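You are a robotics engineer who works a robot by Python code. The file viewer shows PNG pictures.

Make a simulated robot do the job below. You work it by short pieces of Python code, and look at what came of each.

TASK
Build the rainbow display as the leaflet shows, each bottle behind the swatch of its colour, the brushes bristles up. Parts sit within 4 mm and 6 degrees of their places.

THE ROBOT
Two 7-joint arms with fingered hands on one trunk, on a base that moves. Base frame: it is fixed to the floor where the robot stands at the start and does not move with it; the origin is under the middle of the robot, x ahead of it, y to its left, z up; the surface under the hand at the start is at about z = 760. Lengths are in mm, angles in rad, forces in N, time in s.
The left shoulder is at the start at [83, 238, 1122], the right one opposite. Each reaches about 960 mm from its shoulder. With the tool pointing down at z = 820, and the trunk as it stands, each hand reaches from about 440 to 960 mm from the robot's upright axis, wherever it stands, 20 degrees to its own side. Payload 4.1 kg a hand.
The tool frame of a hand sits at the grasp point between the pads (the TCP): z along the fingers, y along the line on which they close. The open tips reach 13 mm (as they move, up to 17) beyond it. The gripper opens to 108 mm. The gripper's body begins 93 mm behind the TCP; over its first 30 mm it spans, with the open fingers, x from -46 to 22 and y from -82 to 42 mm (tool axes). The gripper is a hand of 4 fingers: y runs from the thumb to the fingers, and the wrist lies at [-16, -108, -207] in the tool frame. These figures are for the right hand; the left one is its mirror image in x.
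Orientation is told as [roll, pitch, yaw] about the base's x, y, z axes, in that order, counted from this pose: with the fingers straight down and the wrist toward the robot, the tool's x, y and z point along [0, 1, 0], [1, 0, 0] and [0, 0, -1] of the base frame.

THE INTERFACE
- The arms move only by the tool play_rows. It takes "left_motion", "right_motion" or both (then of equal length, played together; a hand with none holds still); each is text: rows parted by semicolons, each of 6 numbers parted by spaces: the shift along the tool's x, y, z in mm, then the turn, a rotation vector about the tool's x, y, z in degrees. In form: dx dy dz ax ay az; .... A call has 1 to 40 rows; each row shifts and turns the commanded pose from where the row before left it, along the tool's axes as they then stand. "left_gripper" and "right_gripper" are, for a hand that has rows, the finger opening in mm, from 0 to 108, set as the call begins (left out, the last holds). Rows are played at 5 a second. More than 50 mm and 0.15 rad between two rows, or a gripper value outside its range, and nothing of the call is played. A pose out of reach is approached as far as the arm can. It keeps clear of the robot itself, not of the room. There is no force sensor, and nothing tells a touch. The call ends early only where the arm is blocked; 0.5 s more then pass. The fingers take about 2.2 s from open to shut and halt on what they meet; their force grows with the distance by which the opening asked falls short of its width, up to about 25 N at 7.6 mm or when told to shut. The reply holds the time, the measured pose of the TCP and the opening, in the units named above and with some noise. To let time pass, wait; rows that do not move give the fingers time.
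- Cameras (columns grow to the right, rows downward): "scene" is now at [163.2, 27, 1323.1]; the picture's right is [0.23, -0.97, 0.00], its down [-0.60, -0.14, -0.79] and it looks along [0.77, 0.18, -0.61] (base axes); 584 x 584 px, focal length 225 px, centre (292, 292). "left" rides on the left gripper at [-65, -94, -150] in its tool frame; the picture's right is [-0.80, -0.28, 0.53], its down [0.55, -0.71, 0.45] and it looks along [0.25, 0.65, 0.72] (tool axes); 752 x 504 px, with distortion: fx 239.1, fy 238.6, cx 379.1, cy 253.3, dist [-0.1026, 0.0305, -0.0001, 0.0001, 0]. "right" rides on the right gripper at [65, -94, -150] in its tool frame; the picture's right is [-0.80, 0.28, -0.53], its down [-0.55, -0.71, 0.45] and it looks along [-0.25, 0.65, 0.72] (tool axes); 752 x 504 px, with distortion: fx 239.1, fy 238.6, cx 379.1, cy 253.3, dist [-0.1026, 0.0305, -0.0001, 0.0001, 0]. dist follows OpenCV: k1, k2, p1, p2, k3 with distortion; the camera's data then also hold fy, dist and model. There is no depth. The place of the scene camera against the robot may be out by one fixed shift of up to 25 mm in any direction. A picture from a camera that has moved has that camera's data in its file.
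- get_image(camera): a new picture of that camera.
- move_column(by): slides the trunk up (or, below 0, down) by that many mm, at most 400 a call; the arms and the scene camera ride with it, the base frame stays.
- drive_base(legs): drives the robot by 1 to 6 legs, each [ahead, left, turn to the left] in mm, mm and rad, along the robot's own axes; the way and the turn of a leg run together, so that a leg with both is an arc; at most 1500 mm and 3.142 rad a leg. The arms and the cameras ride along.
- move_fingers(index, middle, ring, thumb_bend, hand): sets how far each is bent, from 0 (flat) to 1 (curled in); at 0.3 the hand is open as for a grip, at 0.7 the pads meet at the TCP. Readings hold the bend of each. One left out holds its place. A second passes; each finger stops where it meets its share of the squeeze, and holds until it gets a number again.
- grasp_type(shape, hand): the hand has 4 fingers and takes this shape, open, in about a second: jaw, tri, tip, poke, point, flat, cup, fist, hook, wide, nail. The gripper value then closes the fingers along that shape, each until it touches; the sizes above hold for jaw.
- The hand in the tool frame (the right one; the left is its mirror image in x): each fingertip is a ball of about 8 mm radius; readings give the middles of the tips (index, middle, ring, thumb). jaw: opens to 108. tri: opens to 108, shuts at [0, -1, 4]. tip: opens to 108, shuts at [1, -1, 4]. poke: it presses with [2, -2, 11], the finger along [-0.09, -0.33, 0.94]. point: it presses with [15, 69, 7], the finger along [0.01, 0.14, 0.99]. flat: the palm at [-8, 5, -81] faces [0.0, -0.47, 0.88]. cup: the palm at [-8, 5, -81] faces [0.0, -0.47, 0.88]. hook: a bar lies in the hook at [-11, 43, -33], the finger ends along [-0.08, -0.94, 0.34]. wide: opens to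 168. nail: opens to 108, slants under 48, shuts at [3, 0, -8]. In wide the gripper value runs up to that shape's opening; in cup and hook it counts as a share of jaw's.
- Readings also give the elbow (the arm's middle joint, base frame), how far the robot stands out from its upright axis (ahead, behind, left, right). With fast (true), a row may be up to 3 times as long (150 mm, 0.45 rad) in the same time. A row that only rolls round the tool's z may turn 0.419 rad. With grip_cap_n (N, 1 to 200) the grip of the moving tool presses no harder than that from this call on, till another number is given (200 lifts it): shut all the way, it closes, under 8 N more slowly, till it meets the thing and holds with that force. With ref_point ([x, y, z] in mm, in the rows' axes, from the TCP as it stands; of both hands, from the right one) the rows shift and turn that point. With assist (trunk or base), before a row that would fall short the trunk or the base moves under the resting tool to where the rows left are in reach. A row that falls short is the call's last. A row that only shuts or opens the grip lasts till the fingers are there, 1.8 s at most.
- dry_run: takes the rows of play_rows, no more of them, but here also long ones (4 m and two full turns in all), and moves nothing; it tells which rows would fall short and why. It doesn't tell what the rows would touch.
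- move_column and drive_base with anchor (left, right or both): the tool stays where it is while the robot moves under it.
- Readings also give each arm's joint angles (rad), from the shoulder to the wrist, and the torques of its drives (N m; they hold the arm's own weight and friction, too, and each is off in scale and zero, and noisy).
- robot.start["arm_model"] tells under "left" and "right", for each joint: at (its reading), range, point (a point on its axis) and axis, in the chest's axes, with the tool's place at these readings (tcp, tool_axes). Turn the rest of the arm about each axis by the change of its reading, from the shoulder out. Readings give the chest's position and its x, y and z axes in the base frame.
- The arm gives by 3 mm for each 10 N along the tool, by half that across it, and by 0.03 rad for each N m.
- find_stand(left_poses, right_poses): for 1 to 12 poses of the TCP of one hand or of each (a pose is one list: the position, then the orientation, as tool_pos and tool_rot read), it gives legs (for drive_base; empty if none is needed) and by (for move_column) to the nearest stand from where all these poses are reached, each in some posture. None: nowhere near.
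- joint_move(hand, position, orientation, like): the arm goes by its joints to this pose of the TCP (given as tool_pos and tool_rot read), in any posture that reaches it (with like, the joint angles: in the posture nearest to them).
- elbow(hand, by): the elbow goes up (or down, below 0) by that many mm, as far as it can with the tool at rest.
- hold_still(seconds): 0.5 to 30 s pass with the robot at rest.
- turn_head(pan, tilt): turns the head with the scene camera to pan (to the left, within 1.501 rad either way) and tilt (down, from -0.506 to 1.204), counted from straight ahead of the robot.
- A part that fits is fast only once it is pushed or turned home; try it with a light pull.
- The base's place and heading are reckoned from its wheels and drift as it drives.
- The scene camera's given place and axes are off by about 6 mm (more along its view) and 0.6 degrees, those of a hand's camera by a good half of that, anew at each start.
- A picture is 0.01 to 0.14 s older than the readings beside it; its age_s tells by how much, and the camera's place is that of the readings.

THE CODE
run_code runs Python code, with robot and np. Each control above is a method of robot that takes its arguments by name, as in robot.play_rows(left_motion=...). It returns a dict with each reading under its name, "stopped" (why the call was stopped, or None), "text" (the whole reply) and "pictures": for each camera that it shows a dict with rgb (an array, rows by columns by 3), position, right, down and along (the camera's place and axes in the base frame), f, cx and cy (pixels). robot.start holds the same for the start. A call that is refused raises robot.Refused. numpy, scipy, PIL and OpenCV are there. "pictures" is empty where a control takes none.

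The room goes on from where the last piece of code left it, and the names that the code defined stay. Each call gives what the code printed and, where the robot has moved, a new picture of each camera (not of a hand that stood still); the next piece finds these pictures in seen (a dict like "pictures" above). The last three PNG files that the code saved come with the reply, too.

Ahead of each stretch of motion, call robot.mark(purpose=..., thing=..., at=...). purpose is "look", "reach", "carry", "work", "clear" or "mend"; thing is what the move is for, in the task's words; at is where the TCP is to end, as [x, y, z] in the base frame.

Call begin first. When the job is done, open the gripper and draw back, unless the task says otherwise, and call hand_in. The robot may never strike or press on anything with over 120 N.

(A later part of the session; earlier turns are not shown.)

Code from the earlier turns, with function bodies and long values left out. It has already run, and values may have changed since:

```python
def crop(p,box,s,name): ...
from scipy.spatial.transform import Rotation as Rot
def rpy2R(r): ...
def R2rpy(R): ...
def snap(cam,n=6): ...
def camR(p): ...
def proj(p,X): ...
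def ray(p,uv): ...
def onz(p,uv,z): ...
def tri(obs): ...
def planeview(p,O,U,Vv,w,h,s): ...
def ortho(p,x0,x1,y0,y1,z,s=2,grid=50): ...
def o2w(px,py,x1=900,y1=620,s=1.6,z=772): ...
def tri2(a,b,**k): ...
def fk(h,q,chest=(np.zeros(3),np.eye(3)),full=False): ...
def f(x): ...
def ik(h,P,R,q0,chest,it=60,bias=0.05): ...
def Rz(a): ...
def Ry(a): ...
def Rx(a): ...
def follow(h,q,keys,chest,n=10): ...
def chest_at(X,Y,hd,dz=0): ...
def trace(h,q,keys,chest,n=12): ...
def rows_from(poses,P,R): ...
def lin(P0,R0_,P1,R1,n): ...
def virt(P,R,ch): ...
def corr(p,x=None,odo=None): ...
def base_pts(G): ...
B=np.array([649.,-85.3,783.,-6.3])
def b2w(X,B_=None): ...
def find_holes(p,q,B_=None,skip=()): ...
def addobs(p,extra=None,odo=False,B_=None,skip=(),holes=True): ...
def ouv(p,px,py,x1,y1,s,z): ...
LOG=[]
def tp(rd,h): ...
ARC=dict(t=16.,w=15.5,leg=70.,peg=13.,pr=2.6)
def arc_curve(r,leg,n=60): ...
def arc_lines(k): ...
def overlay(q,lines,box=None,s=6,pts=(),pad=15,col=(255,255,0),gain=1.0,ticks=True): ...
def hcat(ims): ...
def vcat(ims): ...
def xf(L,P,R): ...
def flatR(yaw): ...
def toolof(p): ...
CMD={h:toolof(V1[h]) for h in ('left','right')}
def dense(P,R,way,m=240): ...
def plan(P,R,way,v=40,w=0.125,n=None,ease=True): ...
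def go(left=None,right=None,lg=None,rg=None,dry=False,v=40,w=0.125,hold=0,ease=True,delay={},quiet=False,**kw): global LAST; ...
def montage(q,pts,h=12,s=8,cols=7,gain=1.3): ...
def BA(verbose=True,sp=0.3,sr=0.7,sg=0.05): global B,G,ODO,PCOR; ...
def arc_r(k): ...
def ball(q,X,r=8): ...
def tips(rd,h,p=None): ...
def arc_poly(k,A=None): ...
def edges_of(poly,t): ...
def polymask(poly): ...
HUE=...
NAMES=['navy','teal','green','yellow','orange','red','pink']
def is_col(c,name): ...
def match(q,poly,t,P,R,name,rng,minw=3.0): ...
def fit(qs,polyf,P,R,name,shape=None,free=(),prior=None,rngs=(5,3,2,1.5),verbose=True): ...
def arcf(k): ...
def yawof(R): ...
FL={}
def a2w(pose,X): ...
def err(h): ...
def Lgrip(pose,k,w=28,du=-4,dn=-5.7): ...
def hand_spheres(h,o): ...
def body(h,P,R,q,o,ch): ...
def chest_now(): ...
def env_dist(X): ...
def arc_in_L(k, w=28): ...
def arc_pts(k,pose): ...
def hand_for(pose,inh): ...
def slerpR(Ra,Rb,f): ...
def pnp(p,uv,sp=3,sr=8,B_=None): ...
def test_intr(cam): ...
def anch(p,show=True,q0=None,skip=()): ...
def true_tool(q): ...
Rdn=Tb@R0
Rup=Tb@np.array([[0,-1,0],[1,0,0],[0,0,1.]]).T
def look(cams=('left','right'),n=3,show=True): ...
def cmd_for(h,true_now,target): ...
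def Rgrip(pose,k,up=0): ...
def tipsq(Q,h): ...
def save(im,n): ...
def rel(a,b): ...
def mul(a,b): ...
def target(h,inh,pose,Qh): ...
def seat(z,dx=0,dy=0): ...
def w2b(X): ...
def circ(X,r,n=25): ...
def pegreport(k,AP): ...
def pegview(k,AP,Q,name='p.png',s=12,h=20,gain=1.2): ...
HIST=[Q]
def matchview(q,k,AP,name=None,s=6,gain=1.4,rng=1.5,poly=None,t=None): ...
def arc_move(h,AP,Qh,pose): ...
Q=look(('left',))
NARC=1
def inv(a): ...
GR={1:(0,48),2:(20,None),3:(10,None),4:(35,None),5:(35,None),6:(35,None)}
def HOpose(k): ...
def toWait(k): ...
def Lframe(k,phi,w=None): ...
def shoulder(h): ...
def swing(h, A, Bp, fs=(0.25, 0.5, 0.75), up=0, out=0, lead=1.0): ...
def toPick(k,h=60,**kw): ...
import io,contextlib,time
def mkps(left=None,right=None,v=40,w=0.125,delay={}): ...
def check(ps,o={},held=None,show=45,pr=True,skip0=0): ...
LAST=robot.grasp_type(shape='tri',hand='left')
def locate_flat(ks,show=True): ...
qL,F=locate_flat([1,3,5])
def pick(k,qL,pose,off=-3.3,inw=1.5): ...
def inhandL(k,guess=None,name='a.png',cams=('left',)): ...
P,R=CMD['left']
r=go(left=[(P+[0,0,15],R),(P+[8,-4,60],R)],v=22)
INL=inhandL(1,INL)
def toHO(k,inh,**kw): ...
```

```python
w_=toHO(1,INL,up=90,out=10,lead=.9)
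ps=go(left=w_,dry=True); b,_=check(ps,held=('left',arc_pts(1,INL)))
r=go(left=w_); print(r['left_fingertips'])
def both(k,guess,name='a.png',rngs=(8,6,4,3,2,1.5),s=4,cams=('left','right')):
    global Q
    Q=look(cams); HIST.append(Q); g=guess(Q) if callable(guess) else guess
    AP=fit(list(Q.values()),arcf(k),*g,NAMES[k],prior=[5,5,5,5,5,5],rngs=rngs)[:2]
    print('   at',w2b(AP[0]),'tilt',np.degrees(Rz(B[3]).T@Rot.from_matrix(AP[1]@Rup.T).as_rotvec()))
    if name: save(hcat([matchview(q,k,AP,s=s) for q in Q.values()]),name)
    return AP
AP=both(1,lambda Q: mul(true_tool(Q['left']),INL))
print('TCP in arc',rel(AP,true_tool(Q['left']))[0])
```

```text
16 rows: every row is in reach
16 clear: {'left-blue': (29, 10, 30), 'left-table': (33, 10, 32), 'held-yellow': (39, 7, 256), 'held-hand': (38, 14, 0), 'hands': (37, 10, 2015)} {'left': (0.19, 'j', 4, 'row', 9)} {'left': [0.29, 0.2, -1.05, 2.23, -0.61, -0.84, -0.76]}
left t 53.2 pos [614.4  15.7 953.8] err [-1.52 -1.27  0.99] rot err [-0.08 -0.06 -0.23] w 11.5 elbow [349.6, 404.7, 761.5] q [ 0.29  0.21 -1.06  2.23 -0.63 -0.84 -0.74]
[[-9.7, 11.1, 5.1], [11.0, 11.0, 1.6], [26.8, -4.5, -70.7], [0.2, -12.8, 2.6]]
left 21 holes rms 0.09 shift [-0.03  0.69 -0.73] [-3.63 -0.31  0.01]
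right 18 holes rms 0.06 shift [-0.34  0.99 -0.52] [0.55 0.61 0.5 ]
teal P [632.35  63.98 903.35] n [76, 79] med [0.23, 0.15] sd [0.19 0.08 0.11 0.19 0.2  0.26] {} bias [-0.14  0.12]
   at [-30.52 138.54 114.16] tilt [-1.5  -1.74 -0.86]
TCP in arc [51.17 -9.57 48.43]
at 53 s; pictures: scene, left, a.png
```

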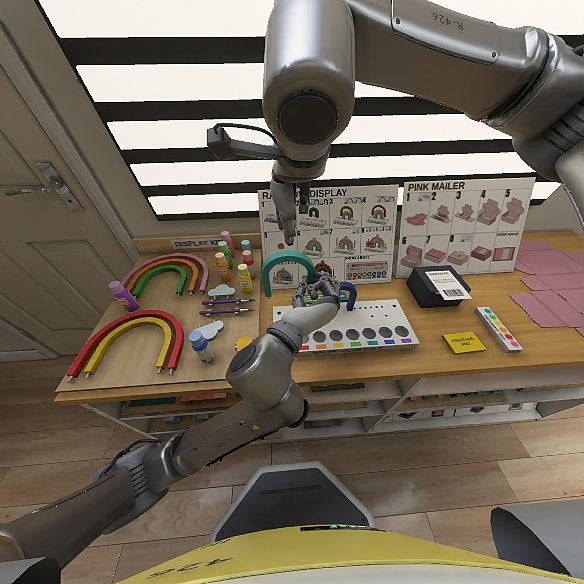

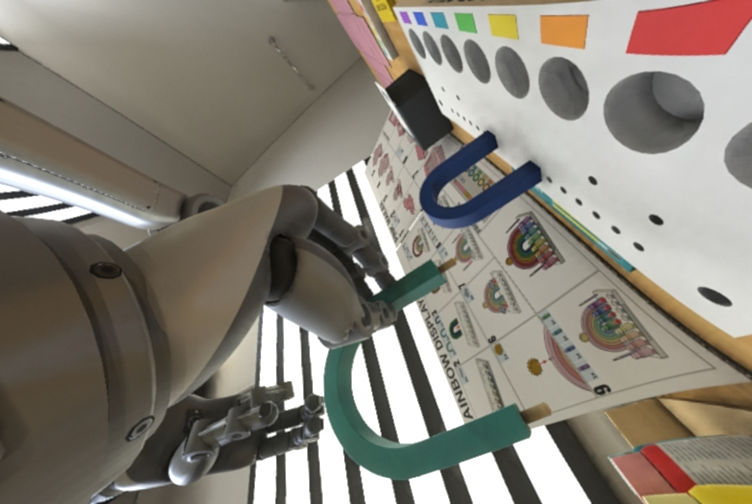

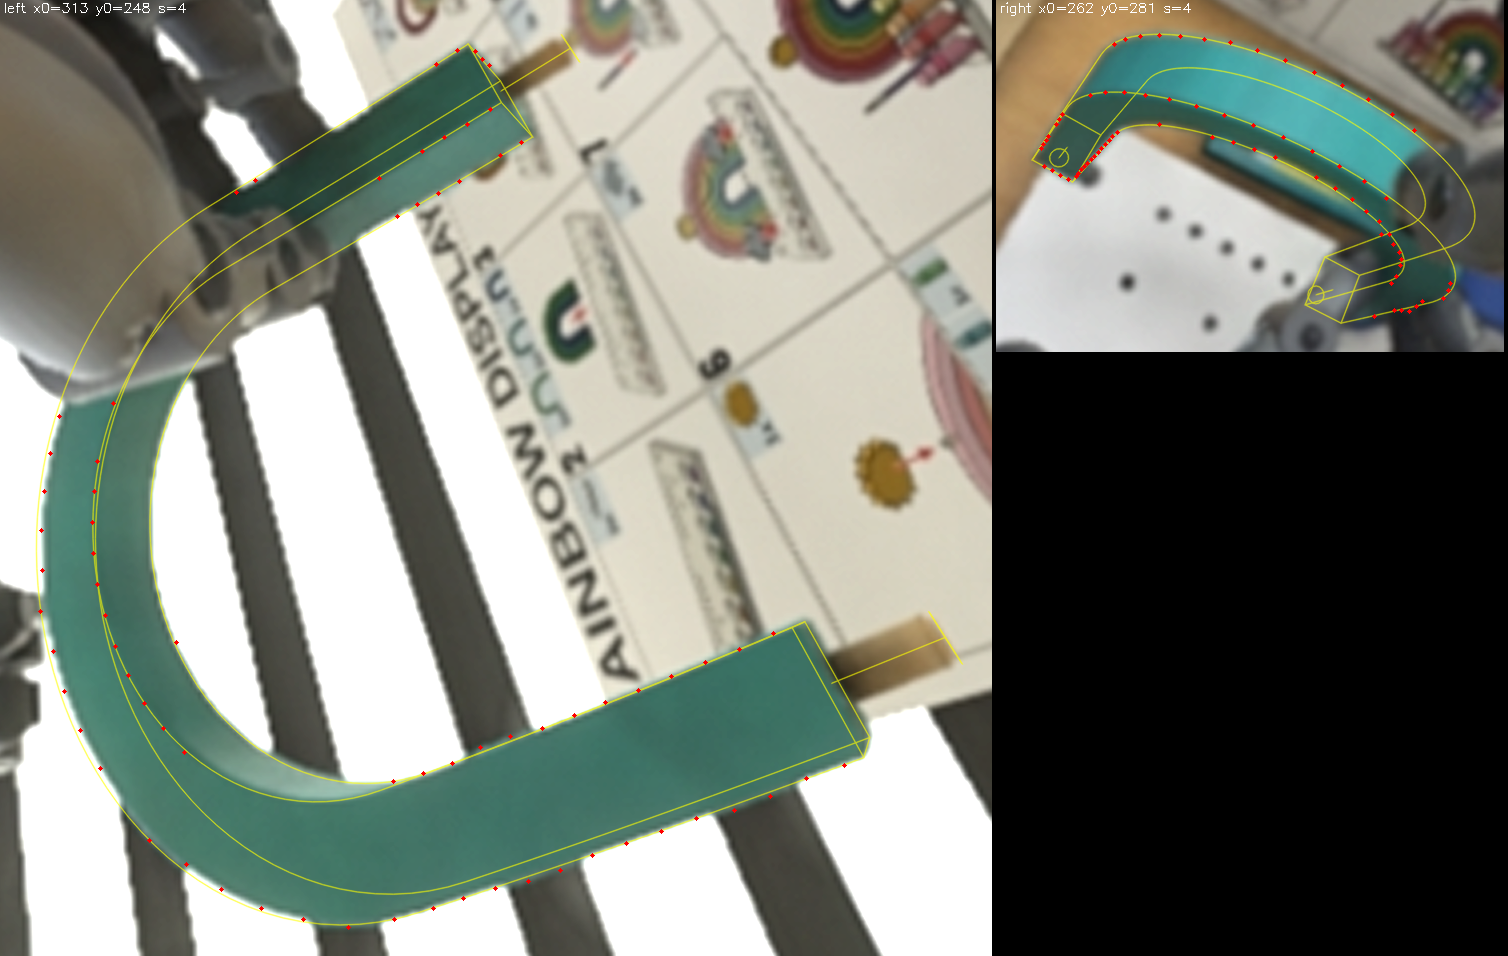

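```python
ARC['peg']=14.3
def take(k,AP,uo=0):
    TR=true_tool(Q['right']); g=Rgrip(AP,k); g=(g[0]+uo*AP[1][:,0],g[1])
    robot.mark(purpose="reach",thing=NAMES[k]+" arc",at=g[0].tolist())
    way=[cmd_for('right',TR,(g[0]+25*AP[1][:,2],g[1])),cmd_for('right',TR,g)]
    check(mkps(right=way,v=14),{'right':32})
    r=go(right=way,v=14)
    AP=both(k,AP,None,rngs=(3,2,1.5)); t=(tipsq(Q,'right')-AP[0])@AP[1]-[0,0,ARC['leg']+arc_r(k)]; print('tips about the top',t.round(1).tolist())
    return AP,t
def swap(k,AP,back=36):
    r=go(right=[],rg=0); print(r['right_fingertips'])
    P,R=CMD['left']; robot.mark(purpose="clear",thing=NAMES[k]+" arc",at=(P-back*R[:,2]).tolist())
    go(left=[],lg=28,quiet=True)
    go(left=[(P+R@[0,0,-back],R)],v=20)
    AP=both(k,AP,rngs=(6,4,3,2,1.5)); print('tips about the top',((tipsq(Q,'right')-AP[0])@AP[1]-[0,0,ARC['leg']+arc_r(k)]).round(1).tolist())
    return AP
AP,t=take(1,AP)
if np.abs(t[[0,1,3],2]).max()<3.5 and abs(t[3,1]+t[0,1])<6: AP=swap(1,AP)
```

```text
6 clear: {} {'right': (0.27, 'j', 6, 'row', 0)} {'right': [1.68, 0.78, -1.17, 2.03, -1.96, 1.68, -1.57]}
right t 54.9 pos [ 628.9   69.3 1021. ] err [-2.37  0.46  1.86] rot err [ 0.14 -0.16 -0.29] w 31.3 elbow [518.4, -259.5, 1218.3] q [ 1.64  0.76 -1.09  2.05 -1.98  1.74 -1.58]
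left 21 holes rms 0.07 shift [ 0.    0.71 -0.71] [-3.44 -0.32 -0.18]
right 16 holes rms 0.05 shift [ 0.29 -0.54 -1.25] [0.14 0.37 1.4 ]
teal P [632.33  65.2  903.45] n [75, 58] med [0.34, 0.12] sd [0.19 0.09 0.11 0.24 0.19 0.26] {} bias [-0.17  0.08]
   at [-30.69 139.75 114.25] tilt [-0.23 -1.35 -0.62]
tips about the top [[-10.5, 23.6, 0.1], [7.3, 23.2, 1.1], [24.5, -8.9, 64.1], [0.6, -24.4, 0.8]]
right t 57.4 pos [ 630.4   69.2 1020.6] err [-0.87  0.36  1.46] rot err [ 0.14 -0.16 -0.12] w 12.9 elbow [521.4, -260.1, 1218.7] q [ 1.64  0.76 -1.09  2.05 -1.98  1.74 -1.58]
[[9.9, 13.9, 3.5], [-10.8, 14.5, 4.0], [-26.8, -5.5, -70.7], [-0.3, -14.3, 2.9]]
left t 60.2 pos [578.8  21.1 951.8] err [-1.42 -0.4   0.03] rot err [-0.16 -0.23 -0.23] w 29.8 elbow [325.0, 411.7, 750.9] q [ 0.23  0.2  -1.13  2.29 -0.7  -0.87 -0.77]
left 29 holes rms 0.11 shift [-0.28  1.07  0.15] [-3.86 -2.07  2.1 ]
right 17 holes rms 0.05 shift [ 0.27 -0.48  0.03] [-0.56  1.88  1.76]
teal P [629.71  68.64 903.83] n [76, 95] med [0.2, 0.18] sd [0.18 0.11 0.15 0.25 0.22 0.22] {} bias [0.02 0.05]
   at [-33.68 142.86 114.64] tilt [ 0.62 -0.64 -0.58]
tips about the top [[-11.7, 13.6, -0.3], [7.1, 14.8, 0.4], [22.4, -6.3, 75.1], [-1.7, -13.5, 0.4]]
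at 60 s; pictures: scene, right, left, a.png
```

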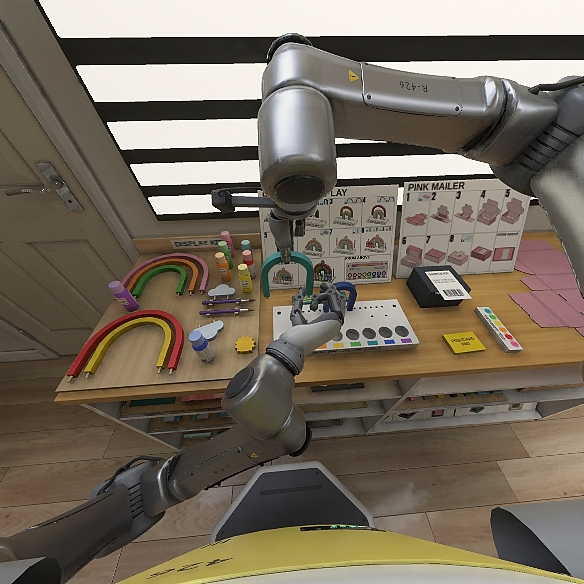

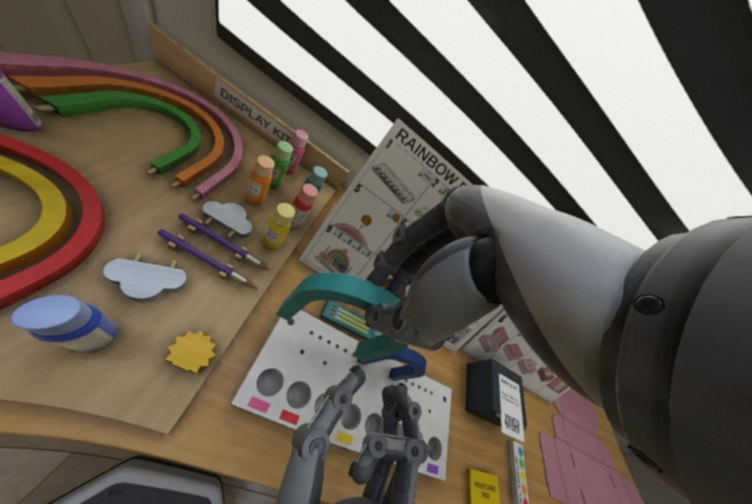

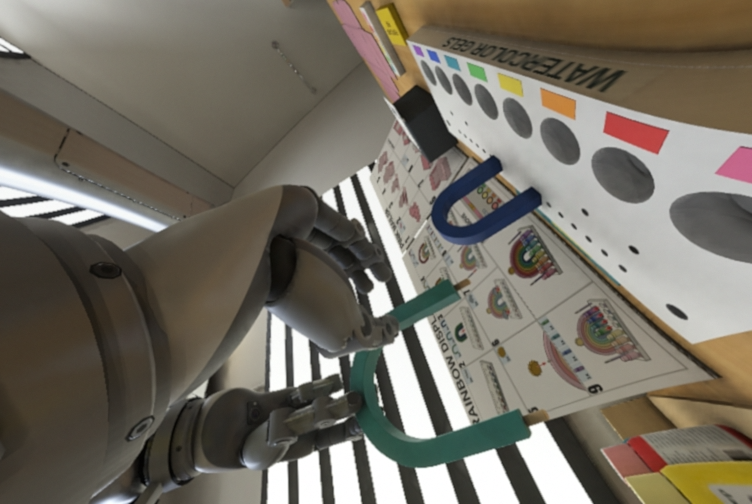

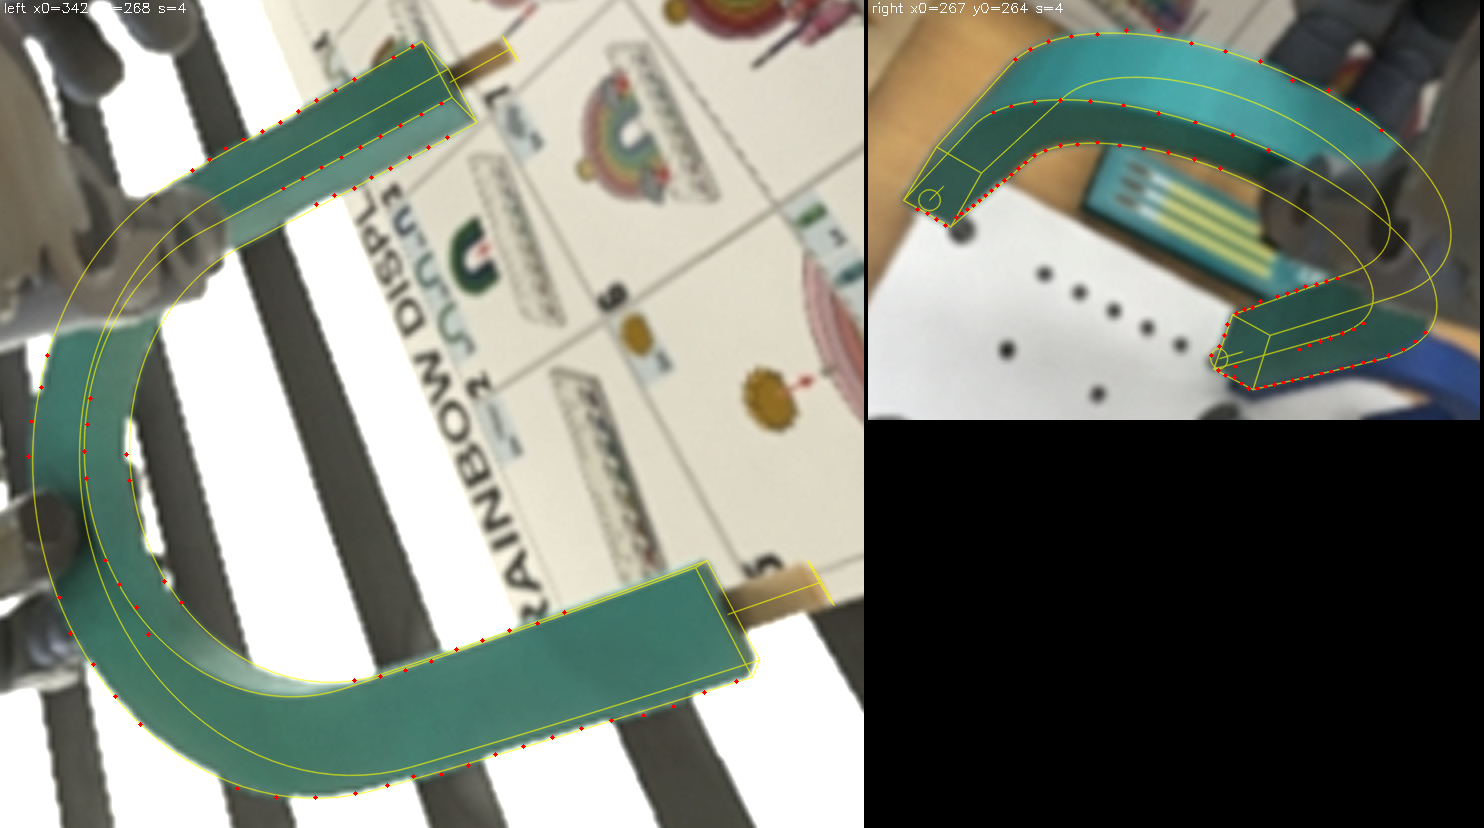

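```python
HUE['teal']=(172,28,.2)
def carry(k,AP,zend=62):
    c=w2b(AP[0]); zin=max(100,61.5+.42*arc_r(k)+8); z0=c[2]
    pts=[((-30,c[1]*.45,z0+(zin-z0)*.3+3),.6),((-22,8,max(zin+6,z0*.5+zin*.5)),1),((-3,0,zin-4),1),((0,0,zin-22),1),((0,0,zend),1)]
    way=[arc_move('right',AP,Q['right'],(b2w(p),slerpR(AP[1],Rup,f))) for p,f in pts]
    inh=rel(true_tool(Q['right']),AP)
    b,_=check(mkps(right=way,v=24),{'right':16},('right',arc_pts(k,inh)))
    robot.mark(purpose="carry",thing=NAMES[k]+" arc",at=Rgrip(seat(0),k)[0].tolist())
    r=go(right=way,v=24)
    AP=both(k,lambda Q: mul(true_tool(Q['right']),inh),rngs=(4,3,2,1.5)); pegreport(k,AP); return AP
AP=carry(1,AP)
```

```text
11 clear: {'held-rainbow': (1, 10, 81), 'held-hand': (27, 0, 0), 'hands': (33, 3, 1015)} {'right': (0.29, 'j', 6, 'row', 0)} {'right': [1.47, 1.15, -1.19, 2.11, -2.03, 1.43, -1.83]}
right t 63.6 pos [649.6 -74.9 966.8] err [0.01 0.96 0.31] rot err [ 0.1  -0.05 -0.2 ] w 12.1 elbow [429.5, -384.6, 1185.0] q [ 1.4   1.13 -1.09  2.13 -2.05  1.49 -1.84]
left 28 holes rms 0.11 shift [-0.14 -0.71  1.  ] [-3.11 -0.45  3.26]
right 23 holes rms 0.07 shift [ 1.36  0.4  -0.01] [0.85 0.15 1.14]
teal P [647.73 -77.58 850.62] n [133, 103] med [0.15, 0.16] sd [0.17 0.19 0.14 0.26 0.19 0.15] {} bias [0.12 0.03]
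   at [ 1.15 -0.29 61.42] tilt [-0.17  0.46  1.06]
peg tips vs holes (ahead,left,up): L [ 0.11 -0.34 46.98] R [ 1.97 -0.32 47.27] tilt deg [-0.17  0.46  1.06]
at 64 s; pictures: scene, right, a.png
```

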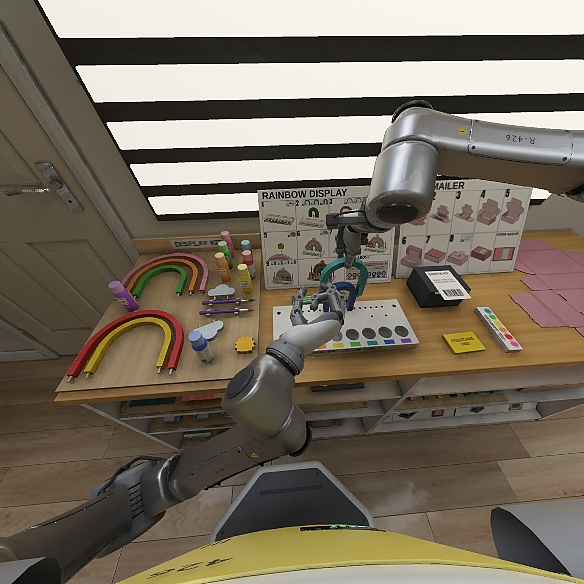

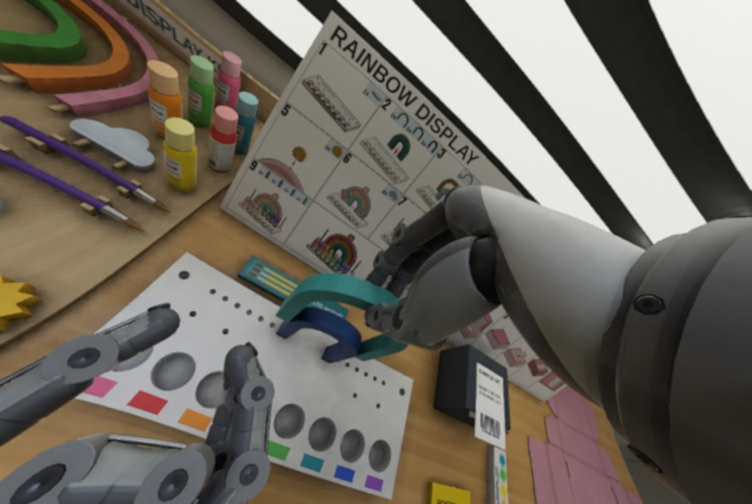

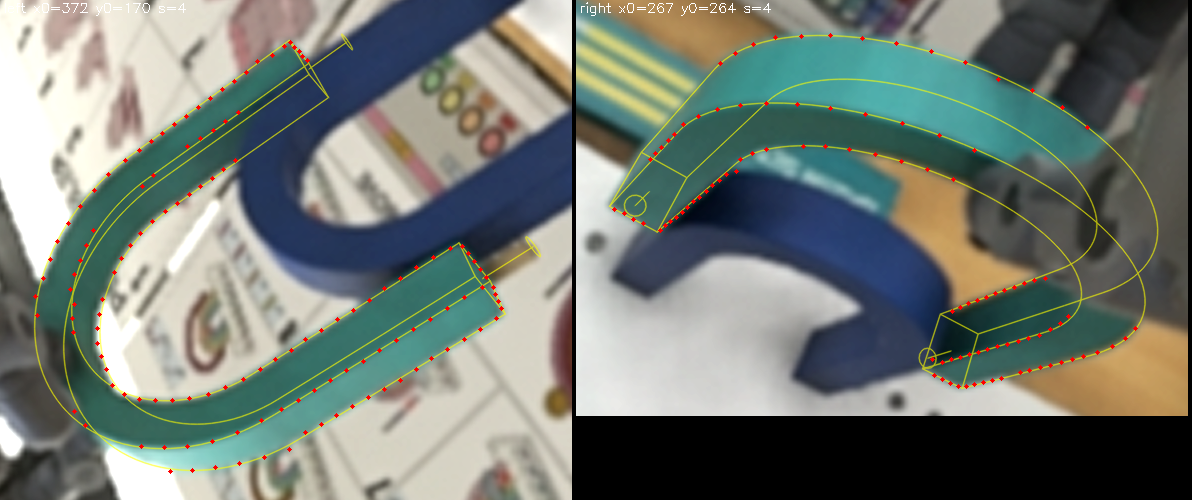

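```python
def lower(k,AP,z,v=10,frac=.35,view=True):
    z0=w2b(AP[0])[2]
    way=[arc_move('right',AP,Q['right'],seat(z0+(z-z0)*frac)),arc_move('right',AP,Q['right'],seat(z))]
    inh=rel(true_tool(Q['right']),AP)
    r=go(right=way,v=v); print(r['right_joint torques'])
    AP=both(k,lambda Q: mul(true_tool(Q['right']),inh),None,rngs=(4,3,2,1.5)); t=pegreport(k,AP)
    if view: pegview(k,AP,Q,h=18,s=11)
    return AP,t
AP,t=lower(1,AP,17)
```

```text
right t 65.5 pos [646.8 -75.2 922.2] err [-0.75  0.5   0.12] rot err [ 0.09 -0.05  0.  ] w 12.3 elbow [431.5, -388.8, 1159.3] q [ 1.34  1.11 -1.13  2.16 -2.15  1.47 -1.78]
[21.79, 7.17, 10.44, 0.41, -0.15, -0.24, 0.0]
left 27 holes rms 0.11 shift [-0.1  -0.69  1.  ] [-2.84 -0.69  3.06]
right 20 holes rms 0.07 shift [ 0.5  -0.02 -0.41] [-0.74 -0.28  0.85]
teal P [645.42 -78.78 805.41] n [128, 95] med [0.18, 0.23] sd [0.19 0.22 0.15 0.33 0.23 0.21] {} bias [-0.04 -0.14]
   at [-1.   -1.74 16.21] tilt [-0.35 -0.02 -3.3 ]
peg tips vs holes (ahead,left,up): L [ 1.89 -1.91  1.61] R [-3.89 -1.75  2.21] tilt deg [-0.35 -0.02 -3.3 ]
at 66 s; pictures: scene, right, p.png
```

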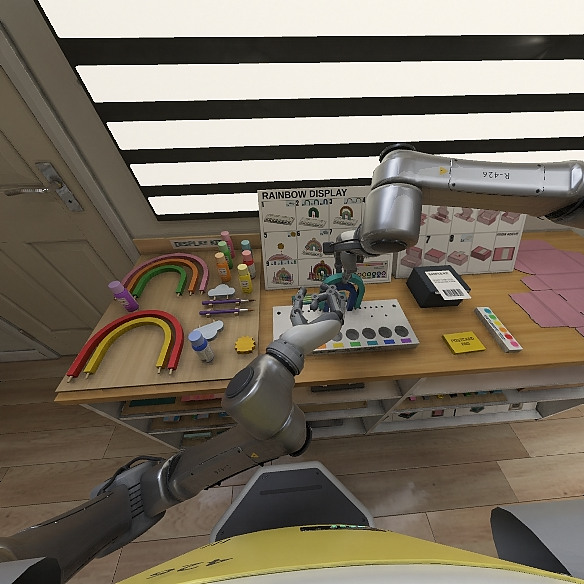

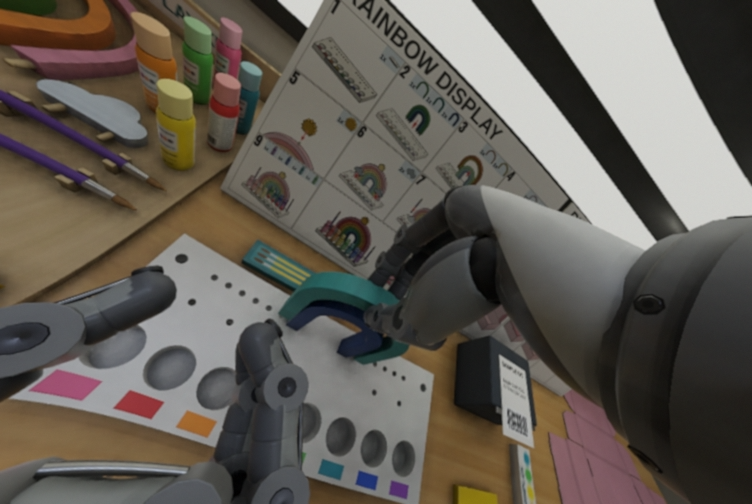

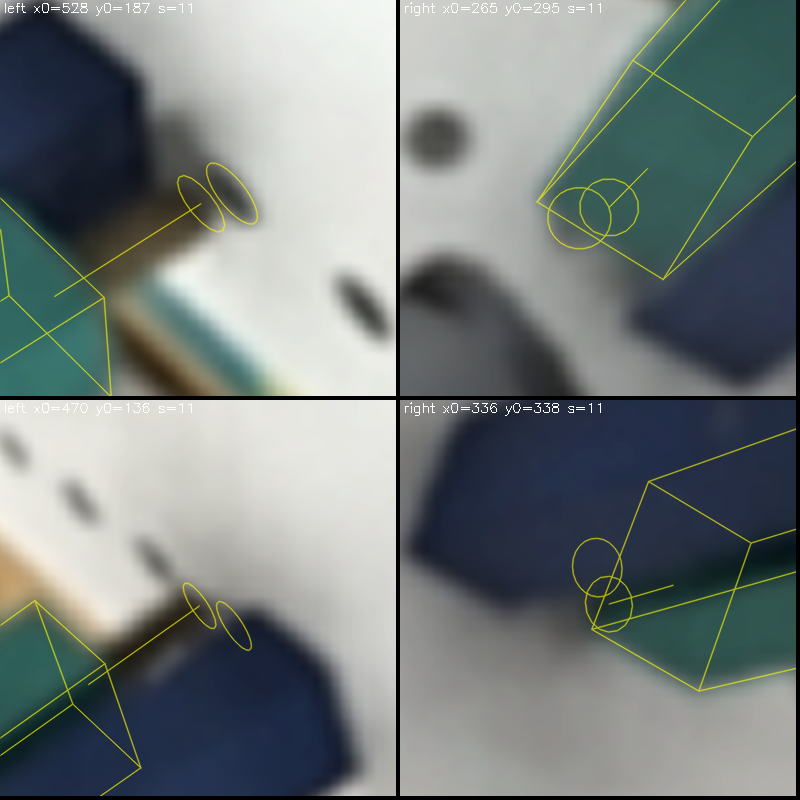

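```python
for rd in LOG[-4:]: print(rd['t'],rd['right_fingertips'],rd['right_bend'],rd['right_width'])
for Qh in HIST[-3:]:
    print(np.degrees(Rot.from_matrix(true_tool(Qh['right'])[1]@Rdn.T).as_rotvec()))
AP,t=lower(1,AP,16.3,v=2,frac=.5)
print(LAST['right_fingertips'])
```

```text
58.9 [[9.9, 13.9, 3.5], [-11.2, 13.1, 3.9], [-26.8, -5.5, -70.7], [-0.3, -14.3, 2.9]] [0.66, 0.66, 1.0, 0.64] 12.9
60.2 [[9.9, 12.7, 3.9], [-8.9, 14.0, 3.8], [-26.8, -5.5, -70.7], [-0.3, -14.3, 2.9]] [0.66, 0.65, 1.0, 0.64] 11.9
63.6 [[9.9, 12.7, 3.9], [-8.9, 14.0, 3.8], [-26.8, -5.5, -70.7], [-0.3, -14.3, 2.9]] [0.66, 0.65, 1.0, 0.64] 12.1
65.5 [[9.1, 13.7, 3.6], [-10.7, 12.8, 4.5], [-26.8, -5.5, -70.7], [0.6, -15.0, 2.6]] [0.66, 0.66, 1.0, 0.64] 12.3
[-1.48 -1.66 -0.83]
[-2.01 -0.99 -0.17]
[-1.99 -1.32 -0.99]
right t 66.6 pos [647.3 -73.1 922.3] err [-1.23  1.61  0.11] rot err [ 0.15  0.05 -0.19] w 12.3 elbow [423.1, -388.8, 1156.9] q [ 1.33  1.12 -1.13  2.15 -2.14  1.42 -1.83]
[20.04, 6.91, 10.48, 0.47, -0.04, -0.41, -0.08]
left 27 holes rms 0.13 shift [-0.16 -0.77  0.97] [-2.95 -0.7   3.17]
right 19 holes rms 0.06 shift [ 1.71  0.23 -0.48] [-1.91  1.46  0.54]
teal P [646.58 -77.89 805.83] n [121, 84] med [0.17, 0.22] sd [0.2  0.21 0.12 0.29 0.2  0.21] {} bias [-0.12 -0.21]
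   at [ 0.05 -0.73 16.64] tilt [-0.58 -0.06 -0.49]
peg tips vs holes (ahead,left,up): L [ 0.5  -0.88  1.83] R [-0.36 -0.87  2.85] tilt deg [-0.58 -0.06 -0.49]
[[9.1, 13.7, 3.6], [-10.7, 12.8, 4.5], [-26.8, -5.5, -70.7], [0.6, -15.0, 2.6]]
at 67 s; pictures: scene, right, p.png
```

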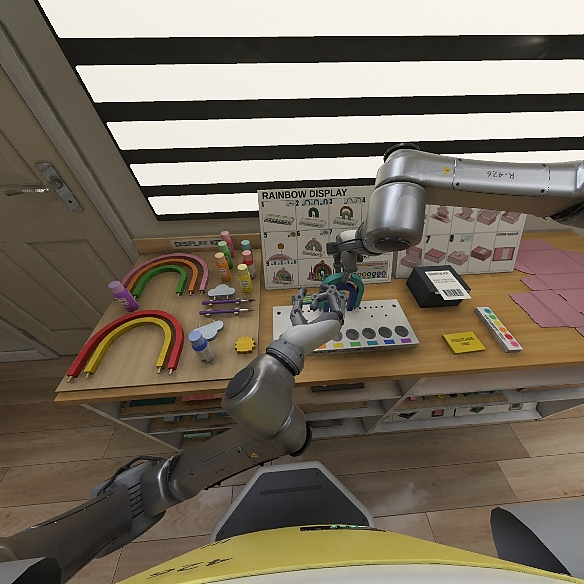

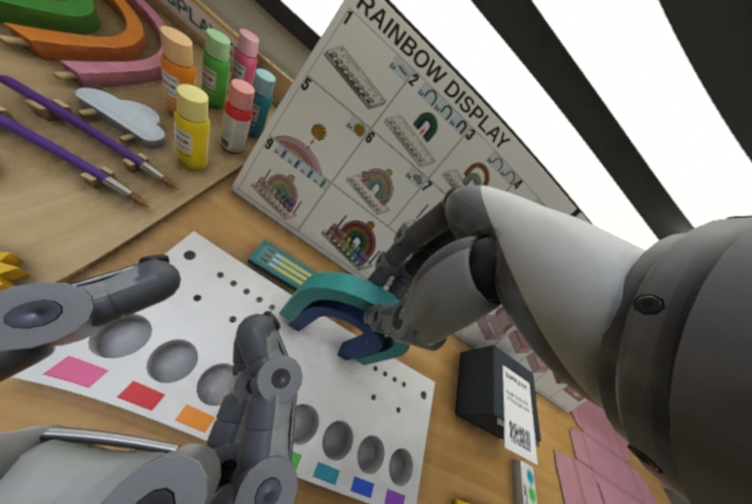

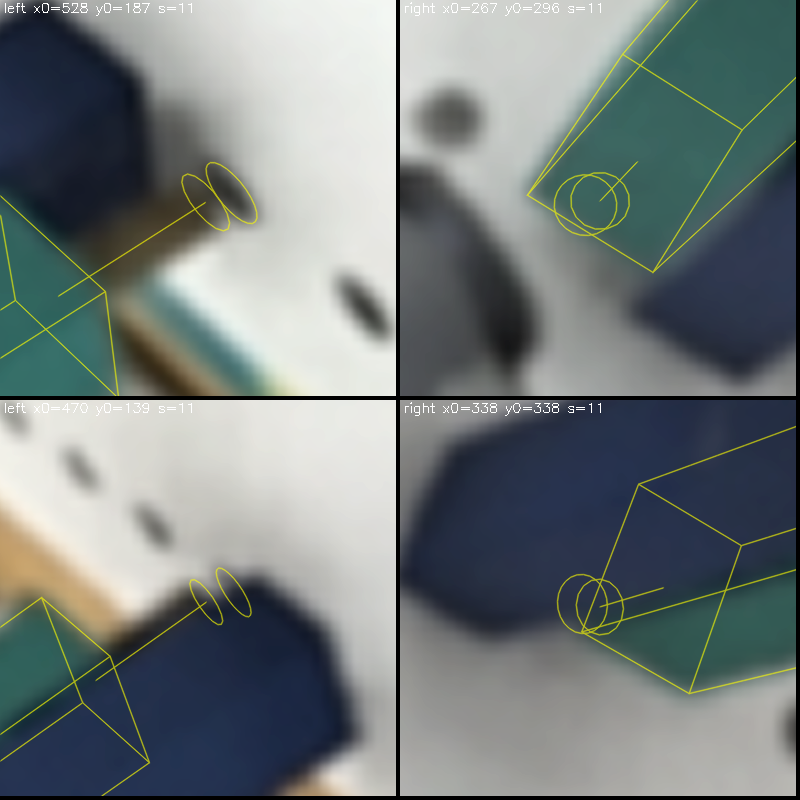

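```python
robot.mark(purpose="work",thing="teal arc",at=Rgrip(seat(0),1)[0].tolist())
AP,t=lower(1,AP,10,v=2.2,frac=.15)
```

```text
right t 68.3 pos [647.9 -75.5 915.7] err [-0.62 -0.35  0.12] rot err [ 0.03  0.03 -0.32] w 12.5 elbow [424.8, -393.3, 1155.0] q [ 1.31  1.13 -1.13  2.15 -2.15  1.4  -1.84]
[21.27, 6.53, 10.3, 1.11, -0.12, -0.33, 0.16]
left 27 holes rms 0.12 shift [-0.19 -0.72  0.99] [-2.92 -0.57  3.1 ]
right 17 holes rms 0.07 shift [ 0.99  0.95 -0.37] [-1.68  0.95  0.58]
teal P [646.74 -77.56 799.94] n [118, 81] med [0.16, 0.26] sd [0.21 0.22 0.13 0.29 0.21 0.21] {} bias [-0.11 -0.25]
   at [ 0.17 -0.38 10.74] tilt [ 0.06 -0.01 -0.02]
peg tips vs holes (ahead,left,up): L [ 0.19 -0.37 -3.51] R [ 0.16 -0.37 -3.62] tilt deg [ 0.06 -0.01 -0.02]
at 68 s; pictures: scene, right, p.png
```

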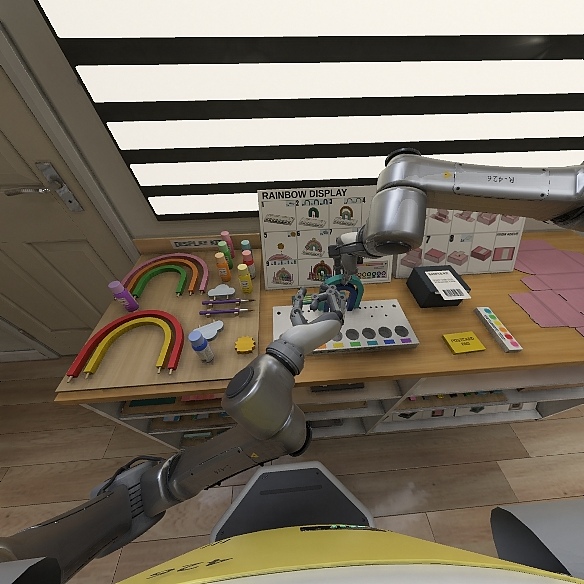

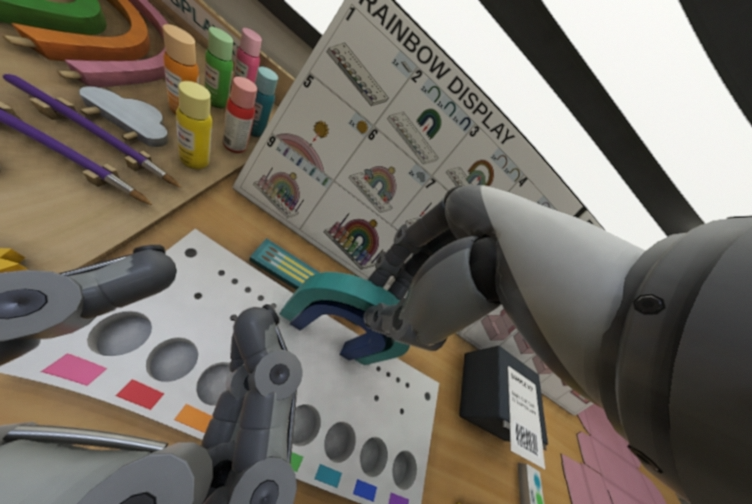

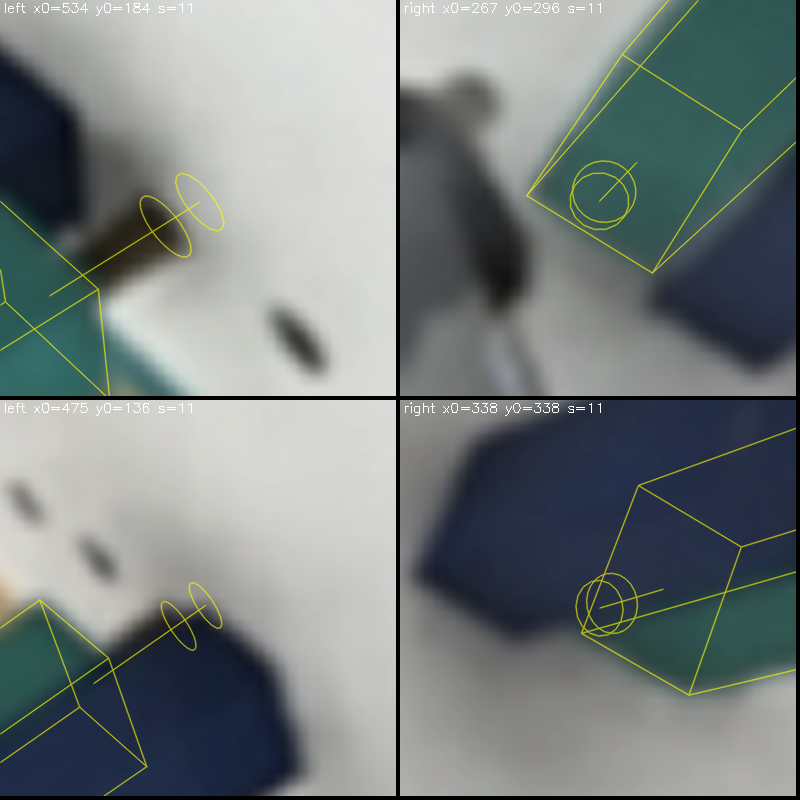

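```python
def home(k,AP,over=2.0):
    global NARC
    P,R=CMD['right']; z=w2b(AP[0])[2]
    r=go(right=[(P+[0,0,-(z-.4+over)],R)],v=3.5,ease=False); print(r['right_joint torques'])
    AP=both(k,seat(.5),None,rngs=(4,3,2,1.5)); t=pegreport(k,AP)
    if max(t[0][2],t[1][2])<-ARC['peg']+1.5:
        robot.mark(purpose="clear",thing=NAMES[k]+" arc",at=(P+[0,0,40]).tolist())
        go(right=[],rg=32,quiet=True); NARC=k+1
        AP=both(k,AP,rngs=(3,2,1.5)); pegreport(k,AP)
    return AP
AP=home(1,AP)
def nextplan(k,up=75,out=5,lead=1.,dl=2,dry=True):
    P,R=CMD['right']; W=Rgrip(HOpose(k),k,50)
    wR=[(P+[0,0,40],R),(P+(W[0]-P)*.3+[0,0,75],W[1]),W]; wL=toPick(k,up=up,out=out,lead=lead)
    a=dict(left=wL,right=wR,delay={'left':dl}); b,_=check(mkps(**a),{'left':28,'right':32},skip0=2)
    if dry: go(**a,dry=True)
    return a,b
a,b=nextplan(2)
a,b=nextplan(2,up=110,out=-20)
```

```text
right t 69.6 pos [647.8 -74.7 906.2] err [-0.72  0.45  2.96] rot err [-0.1  -0.08 -0.21] w 13.0 elbow [426.7, -392.4, 1148.5] q [ 1.29  1.12 -1.14  2.15 -2.18  1.39 -1.83]
[19.86, 6.97, 8.75, 0.41, 0.13, -0.01, -0.1]
left 27 holes rms 0.12 shift [-0.19 -0.72  1.12] [-3.03 -0.7   3.24]
right 18 holes rms 0.06 shift [1.53 1.05 0.07] [0.29 1.06 0.3 ]
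teal P [647.09 -77.59 789.77] n [106, 74] med [0.13, 0.2] sd [0.2  0.21 0.12 0.28 0.21 0.19] {} bias [-0.12 -0.14]
   at [ 0.52 -0.37  0.57] tilt [-0.02  0.1   0.05]
peg tips vs holes (ahead,left,up): L [  0.46  -0.38 -13.75] R [  0.54  -0.38 -13.72] tilt deg [-0.02  0.1   0.05]
left 27 holes rms 0.11 shift [-0.11 -0.73  1.02] [-2.95 -0.69  3.07]
right 18 holes rms 0.06 shift [-0.69 -0.33 -0.4 ] [-1.14 -0.37 -0.11]
teal P [647.16 -77.66 789.71] n [106, 76] med [0.13, 0.18] sd [0.21 0.22 0.13 0.26 0.19 0.2 ] {} bias [-0.13 -0.12]
   at [ 0.6  -0.43  0.51] tilt [-0.02 -0.15 -0.04]
peg tips vs holes (ahead,left,up): L [  0.68  -0.44 -13.8 ] R [  0.6   -0.44 -13.77] tilt deg [-0.02 -0.15 -0.04]
20 clear: {'left-blue': (-17, 8, 30), 'left-orange': (2, 12, 15), 'left-green': (6, 13, 5), 'left-pink': (44, 13, 10), 'left-teal': (16, 12, 5), 'left-red': (-2, 11, 0), 'left-yellow': (19, 9, 16), 'left-table': (21, 8, 32), 'left-leaflet': (4, 10, 11), 'left-rainbow': (34, 5, 2), 'right-rainbow': (20, 2, 15), 'hands': (42, 5, 1200)} {'left': (0.23, 'j', 4, 'row', 1), 'right': (0.37, 'j', 6, 'row', 18)} {'left': [0.92, 0.72, -0.33, 1.16, 1.41, -1.54, -0.9], 'right': [1.82, 0.81, -1.17, 1.92, -1.79, 1.64, -1.65]}
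20 rows: every row is in reach
20 clear: {'left-blue': (1, 8, 31), 'left-orange': (27, 13, 0), 'left-green': (36, 13, 5), 'left-red': (34, 11, 0), 'left-yellow': (43, 10, 15), 'left-table': (17, 7, 32), 'left-leaflet': (33, 10, 10), 'right-rainbow': (20, 2, 15), 'hands': (44, 3, 1218)} {'left': (0.22, 'j', 4, 'row', 2), 'right': (0.37, 'j', 6, 'row', 18)} {'left': [0.9, 0.66, -0.22, 1.16, 1.32, -1.6, -0.92], 'right': [1.82, 0.81, -1.17, 1.92, -1.79, 1.64, -1.65]}
20 rows: every row is in reach
at 71 s; pictures: scene, right, a.png
```

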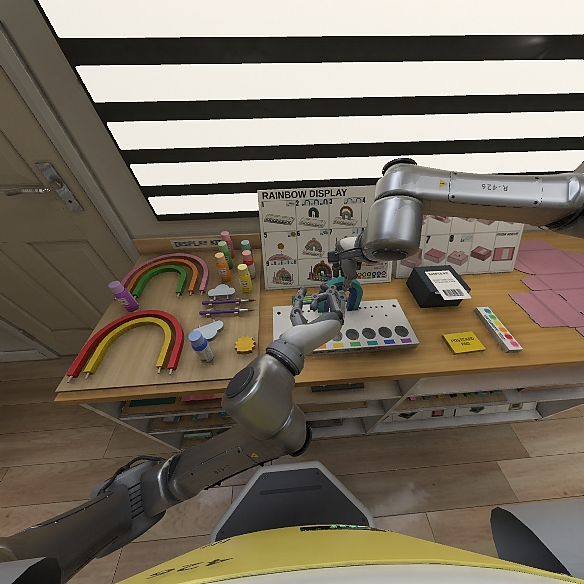

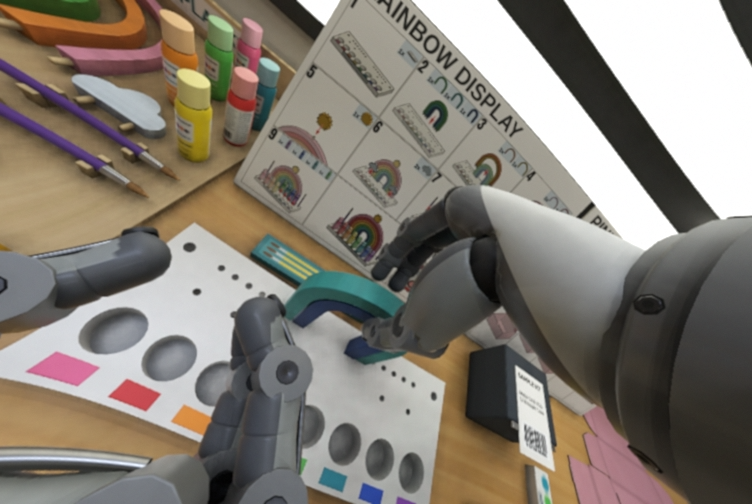

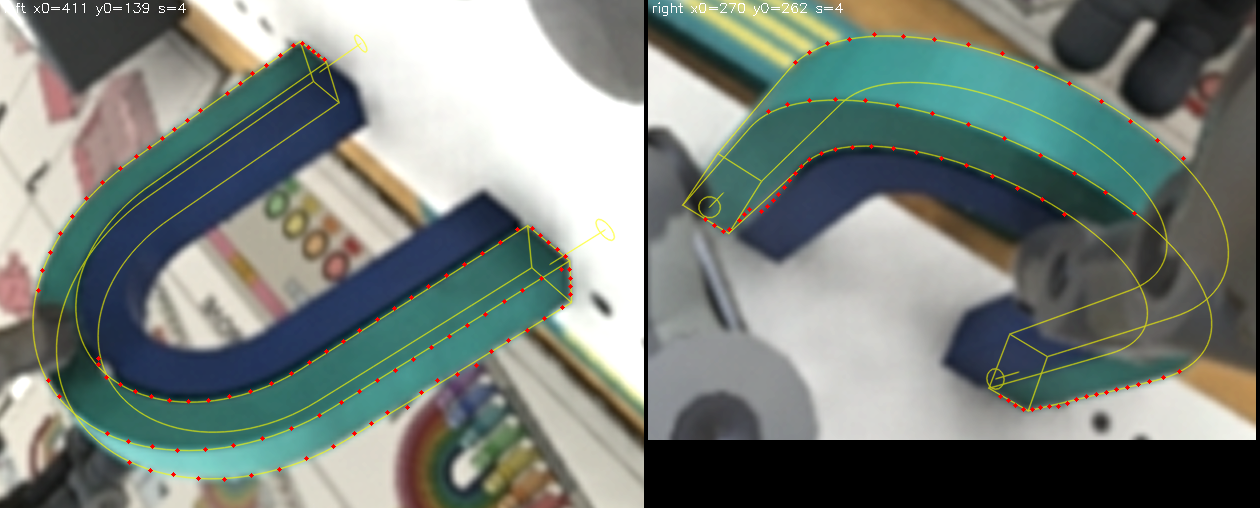

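```python
def optpath(h,head,goal,tail=(),held=None,o={},other=None,delay={},x0=None,iters=90,want=40,skip0=2,ignore=(),seed=0,fs=(.33,.67),v=40):
    A=head[-1] if len(head) else CMD[h]; rng=np.random.default_rng(seed); n=len(fs)
    def mk(x):
        return list(head)+[(A[0]+(goal[0]-A[0])*f+x[4*i:4*i+3],slerpR(A[1],goal[1],np.clip(f+x[4*i+3]/200,0,1))) for i,f in enumerate(fs)]+[goal]+list(tail)
    def args(x):
        a={h:mk(x),'delay':delay,'v':v}
        if other: a['left' if h=='right' else 'right']=other
        return a
    def cost(x):
        ps=mkps(**args(x)); b,mm=check(ps,o,held,pr=False,skip0=skip0)
        L=np.linalg.norm(np.diff([CMD[h][0]]+[p for p,_ in ps[h]],axis=0),axis=1).sum()
        return sum(max(0,want-v_[0])**2 for k,v_ in b.items() if k not in ignore)/10+max(0,.16-mm[h][0])*1500+L/12+np.abs(x[3::4]).sum()/30
    x=np.array(x0 if x0 is not None else [0,0,40,0]*n,float); c=cost(x); sg=25
    for it in range(iters):
        d=rng.normal(0,sg,4*n)*(rng.random(4*n)<.5)
        for s_ in (1,-1):
            c2=cost(x+s_*d)
            if c2<c: x,c=x+s_*d,c2; sg=min(35,sg*1.15); break
        else: sg=max(6,sg*.94)
    a=args(x); print('x',x.round(0).tolist(),'cost',round(c,1)); b,_=check(mkps(**a),o,held,skip0=skip0); go(**a,dry=True); return a,b,x
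def nextplan(k,x0=None,iters=50,h=60):
    P,R=CMD['right']; W=Rgrip(HOpose(k),k,50)
    wR=[(P+[0,0,40],R),(P+(W[0]-P)*.3+[0,0,75],W[1]),W]
    G_=mul(FL[k],Lframe(k,*GR[k])); pre=G_[0]+[0,0,h]-4*G_[1][:,1]
    return optpath('left',[],(pre+[-8,0,50],G_[1]),[(pre,G_[1])],o={'left':28,'right':32},other=wR,delay={'left':2},x0=x0,iters=iters,ignore=('right-rainbow',))
t0=time.time(); a,b,xfar=nextplan(2,[-20,30,50,0,-30,30,60,0]); print(time.time()-t0)
```

```text
x [42.0, 1.0, 43.0, -39.0, 33.0, 27.0, 54.0, 7.0] cost 48.2
22 clear: {'right-rainbow': (17, 2, 15)} {'left': (0.16, 'j', 4, 'row', 6), 'right': (0.37, 'j', 6, 'row', 19)} {'left': [0.98, 0.85, -0.6, 1.17, 1.63, -1.37, -0.89], 'right': [1.83, 0.81, -1.18, 1.92, -1.79, 1.63, -1.65]}
22 rows: every row is in reach
46.878331422805786
at 71 s; pictures: scene
```

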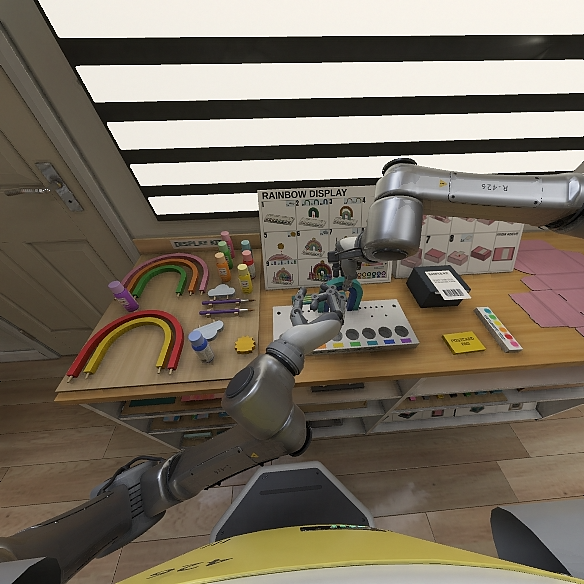

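```python
robot.mark(purpose="reach",thing="green arc",at=mul(FL[2],Lframe(2,*GR[2]))[0].tolist())
r=go(**a,lg=23); print(r['left_fingertips'])
qL,F=locate_flat([2,4])
```

```text
left t 76.8 pos [895.1 386.1 848.2] err [-0.43 -0.11  1.7 ] rot err [ 0.07 -0.04 -0.02] w 22.5 elbow [544.0, 565.4, 1016.3] q [ 0.96  0.84 -0.55  1.22  1.59 -1.4  -0.86]
right t 76.8 pos [ 632.1   78.3 1087.6] err [-0.39  0.38  1.7 ] rot err [-0.03 -0.28 -0.28] w 31.4 elbow [514.3, -256.0, 1260.0] q [ 1.74  0.79 -1.03  1.95 -1.84  1.75 -1.66]
[[-9.1, 19.5, 5.6], [9.7, 18.9, 3.7], [27.3, -7.1, -60.6], [1.2, -20.0, 3.2]]
green P [818.78 452.29 777.57] n [122] med [0.1] sd [0.44 0.12 0.34 0.56 0.77 0.24] {} bias [-0.19]
    moved [-1.45 -1.98 -1.43] -6.698759743254323
orange P [821.27 447.02 777.12] n [127] med [0.12] sd [0.95 0.58 0.66 0.98 1.12 0.63] {} bias [-0.24]
    moved [-1.79 -1.   -1.88] -6.3158836627642385
at 77 s; pictures: scene, right, left, a.png
```

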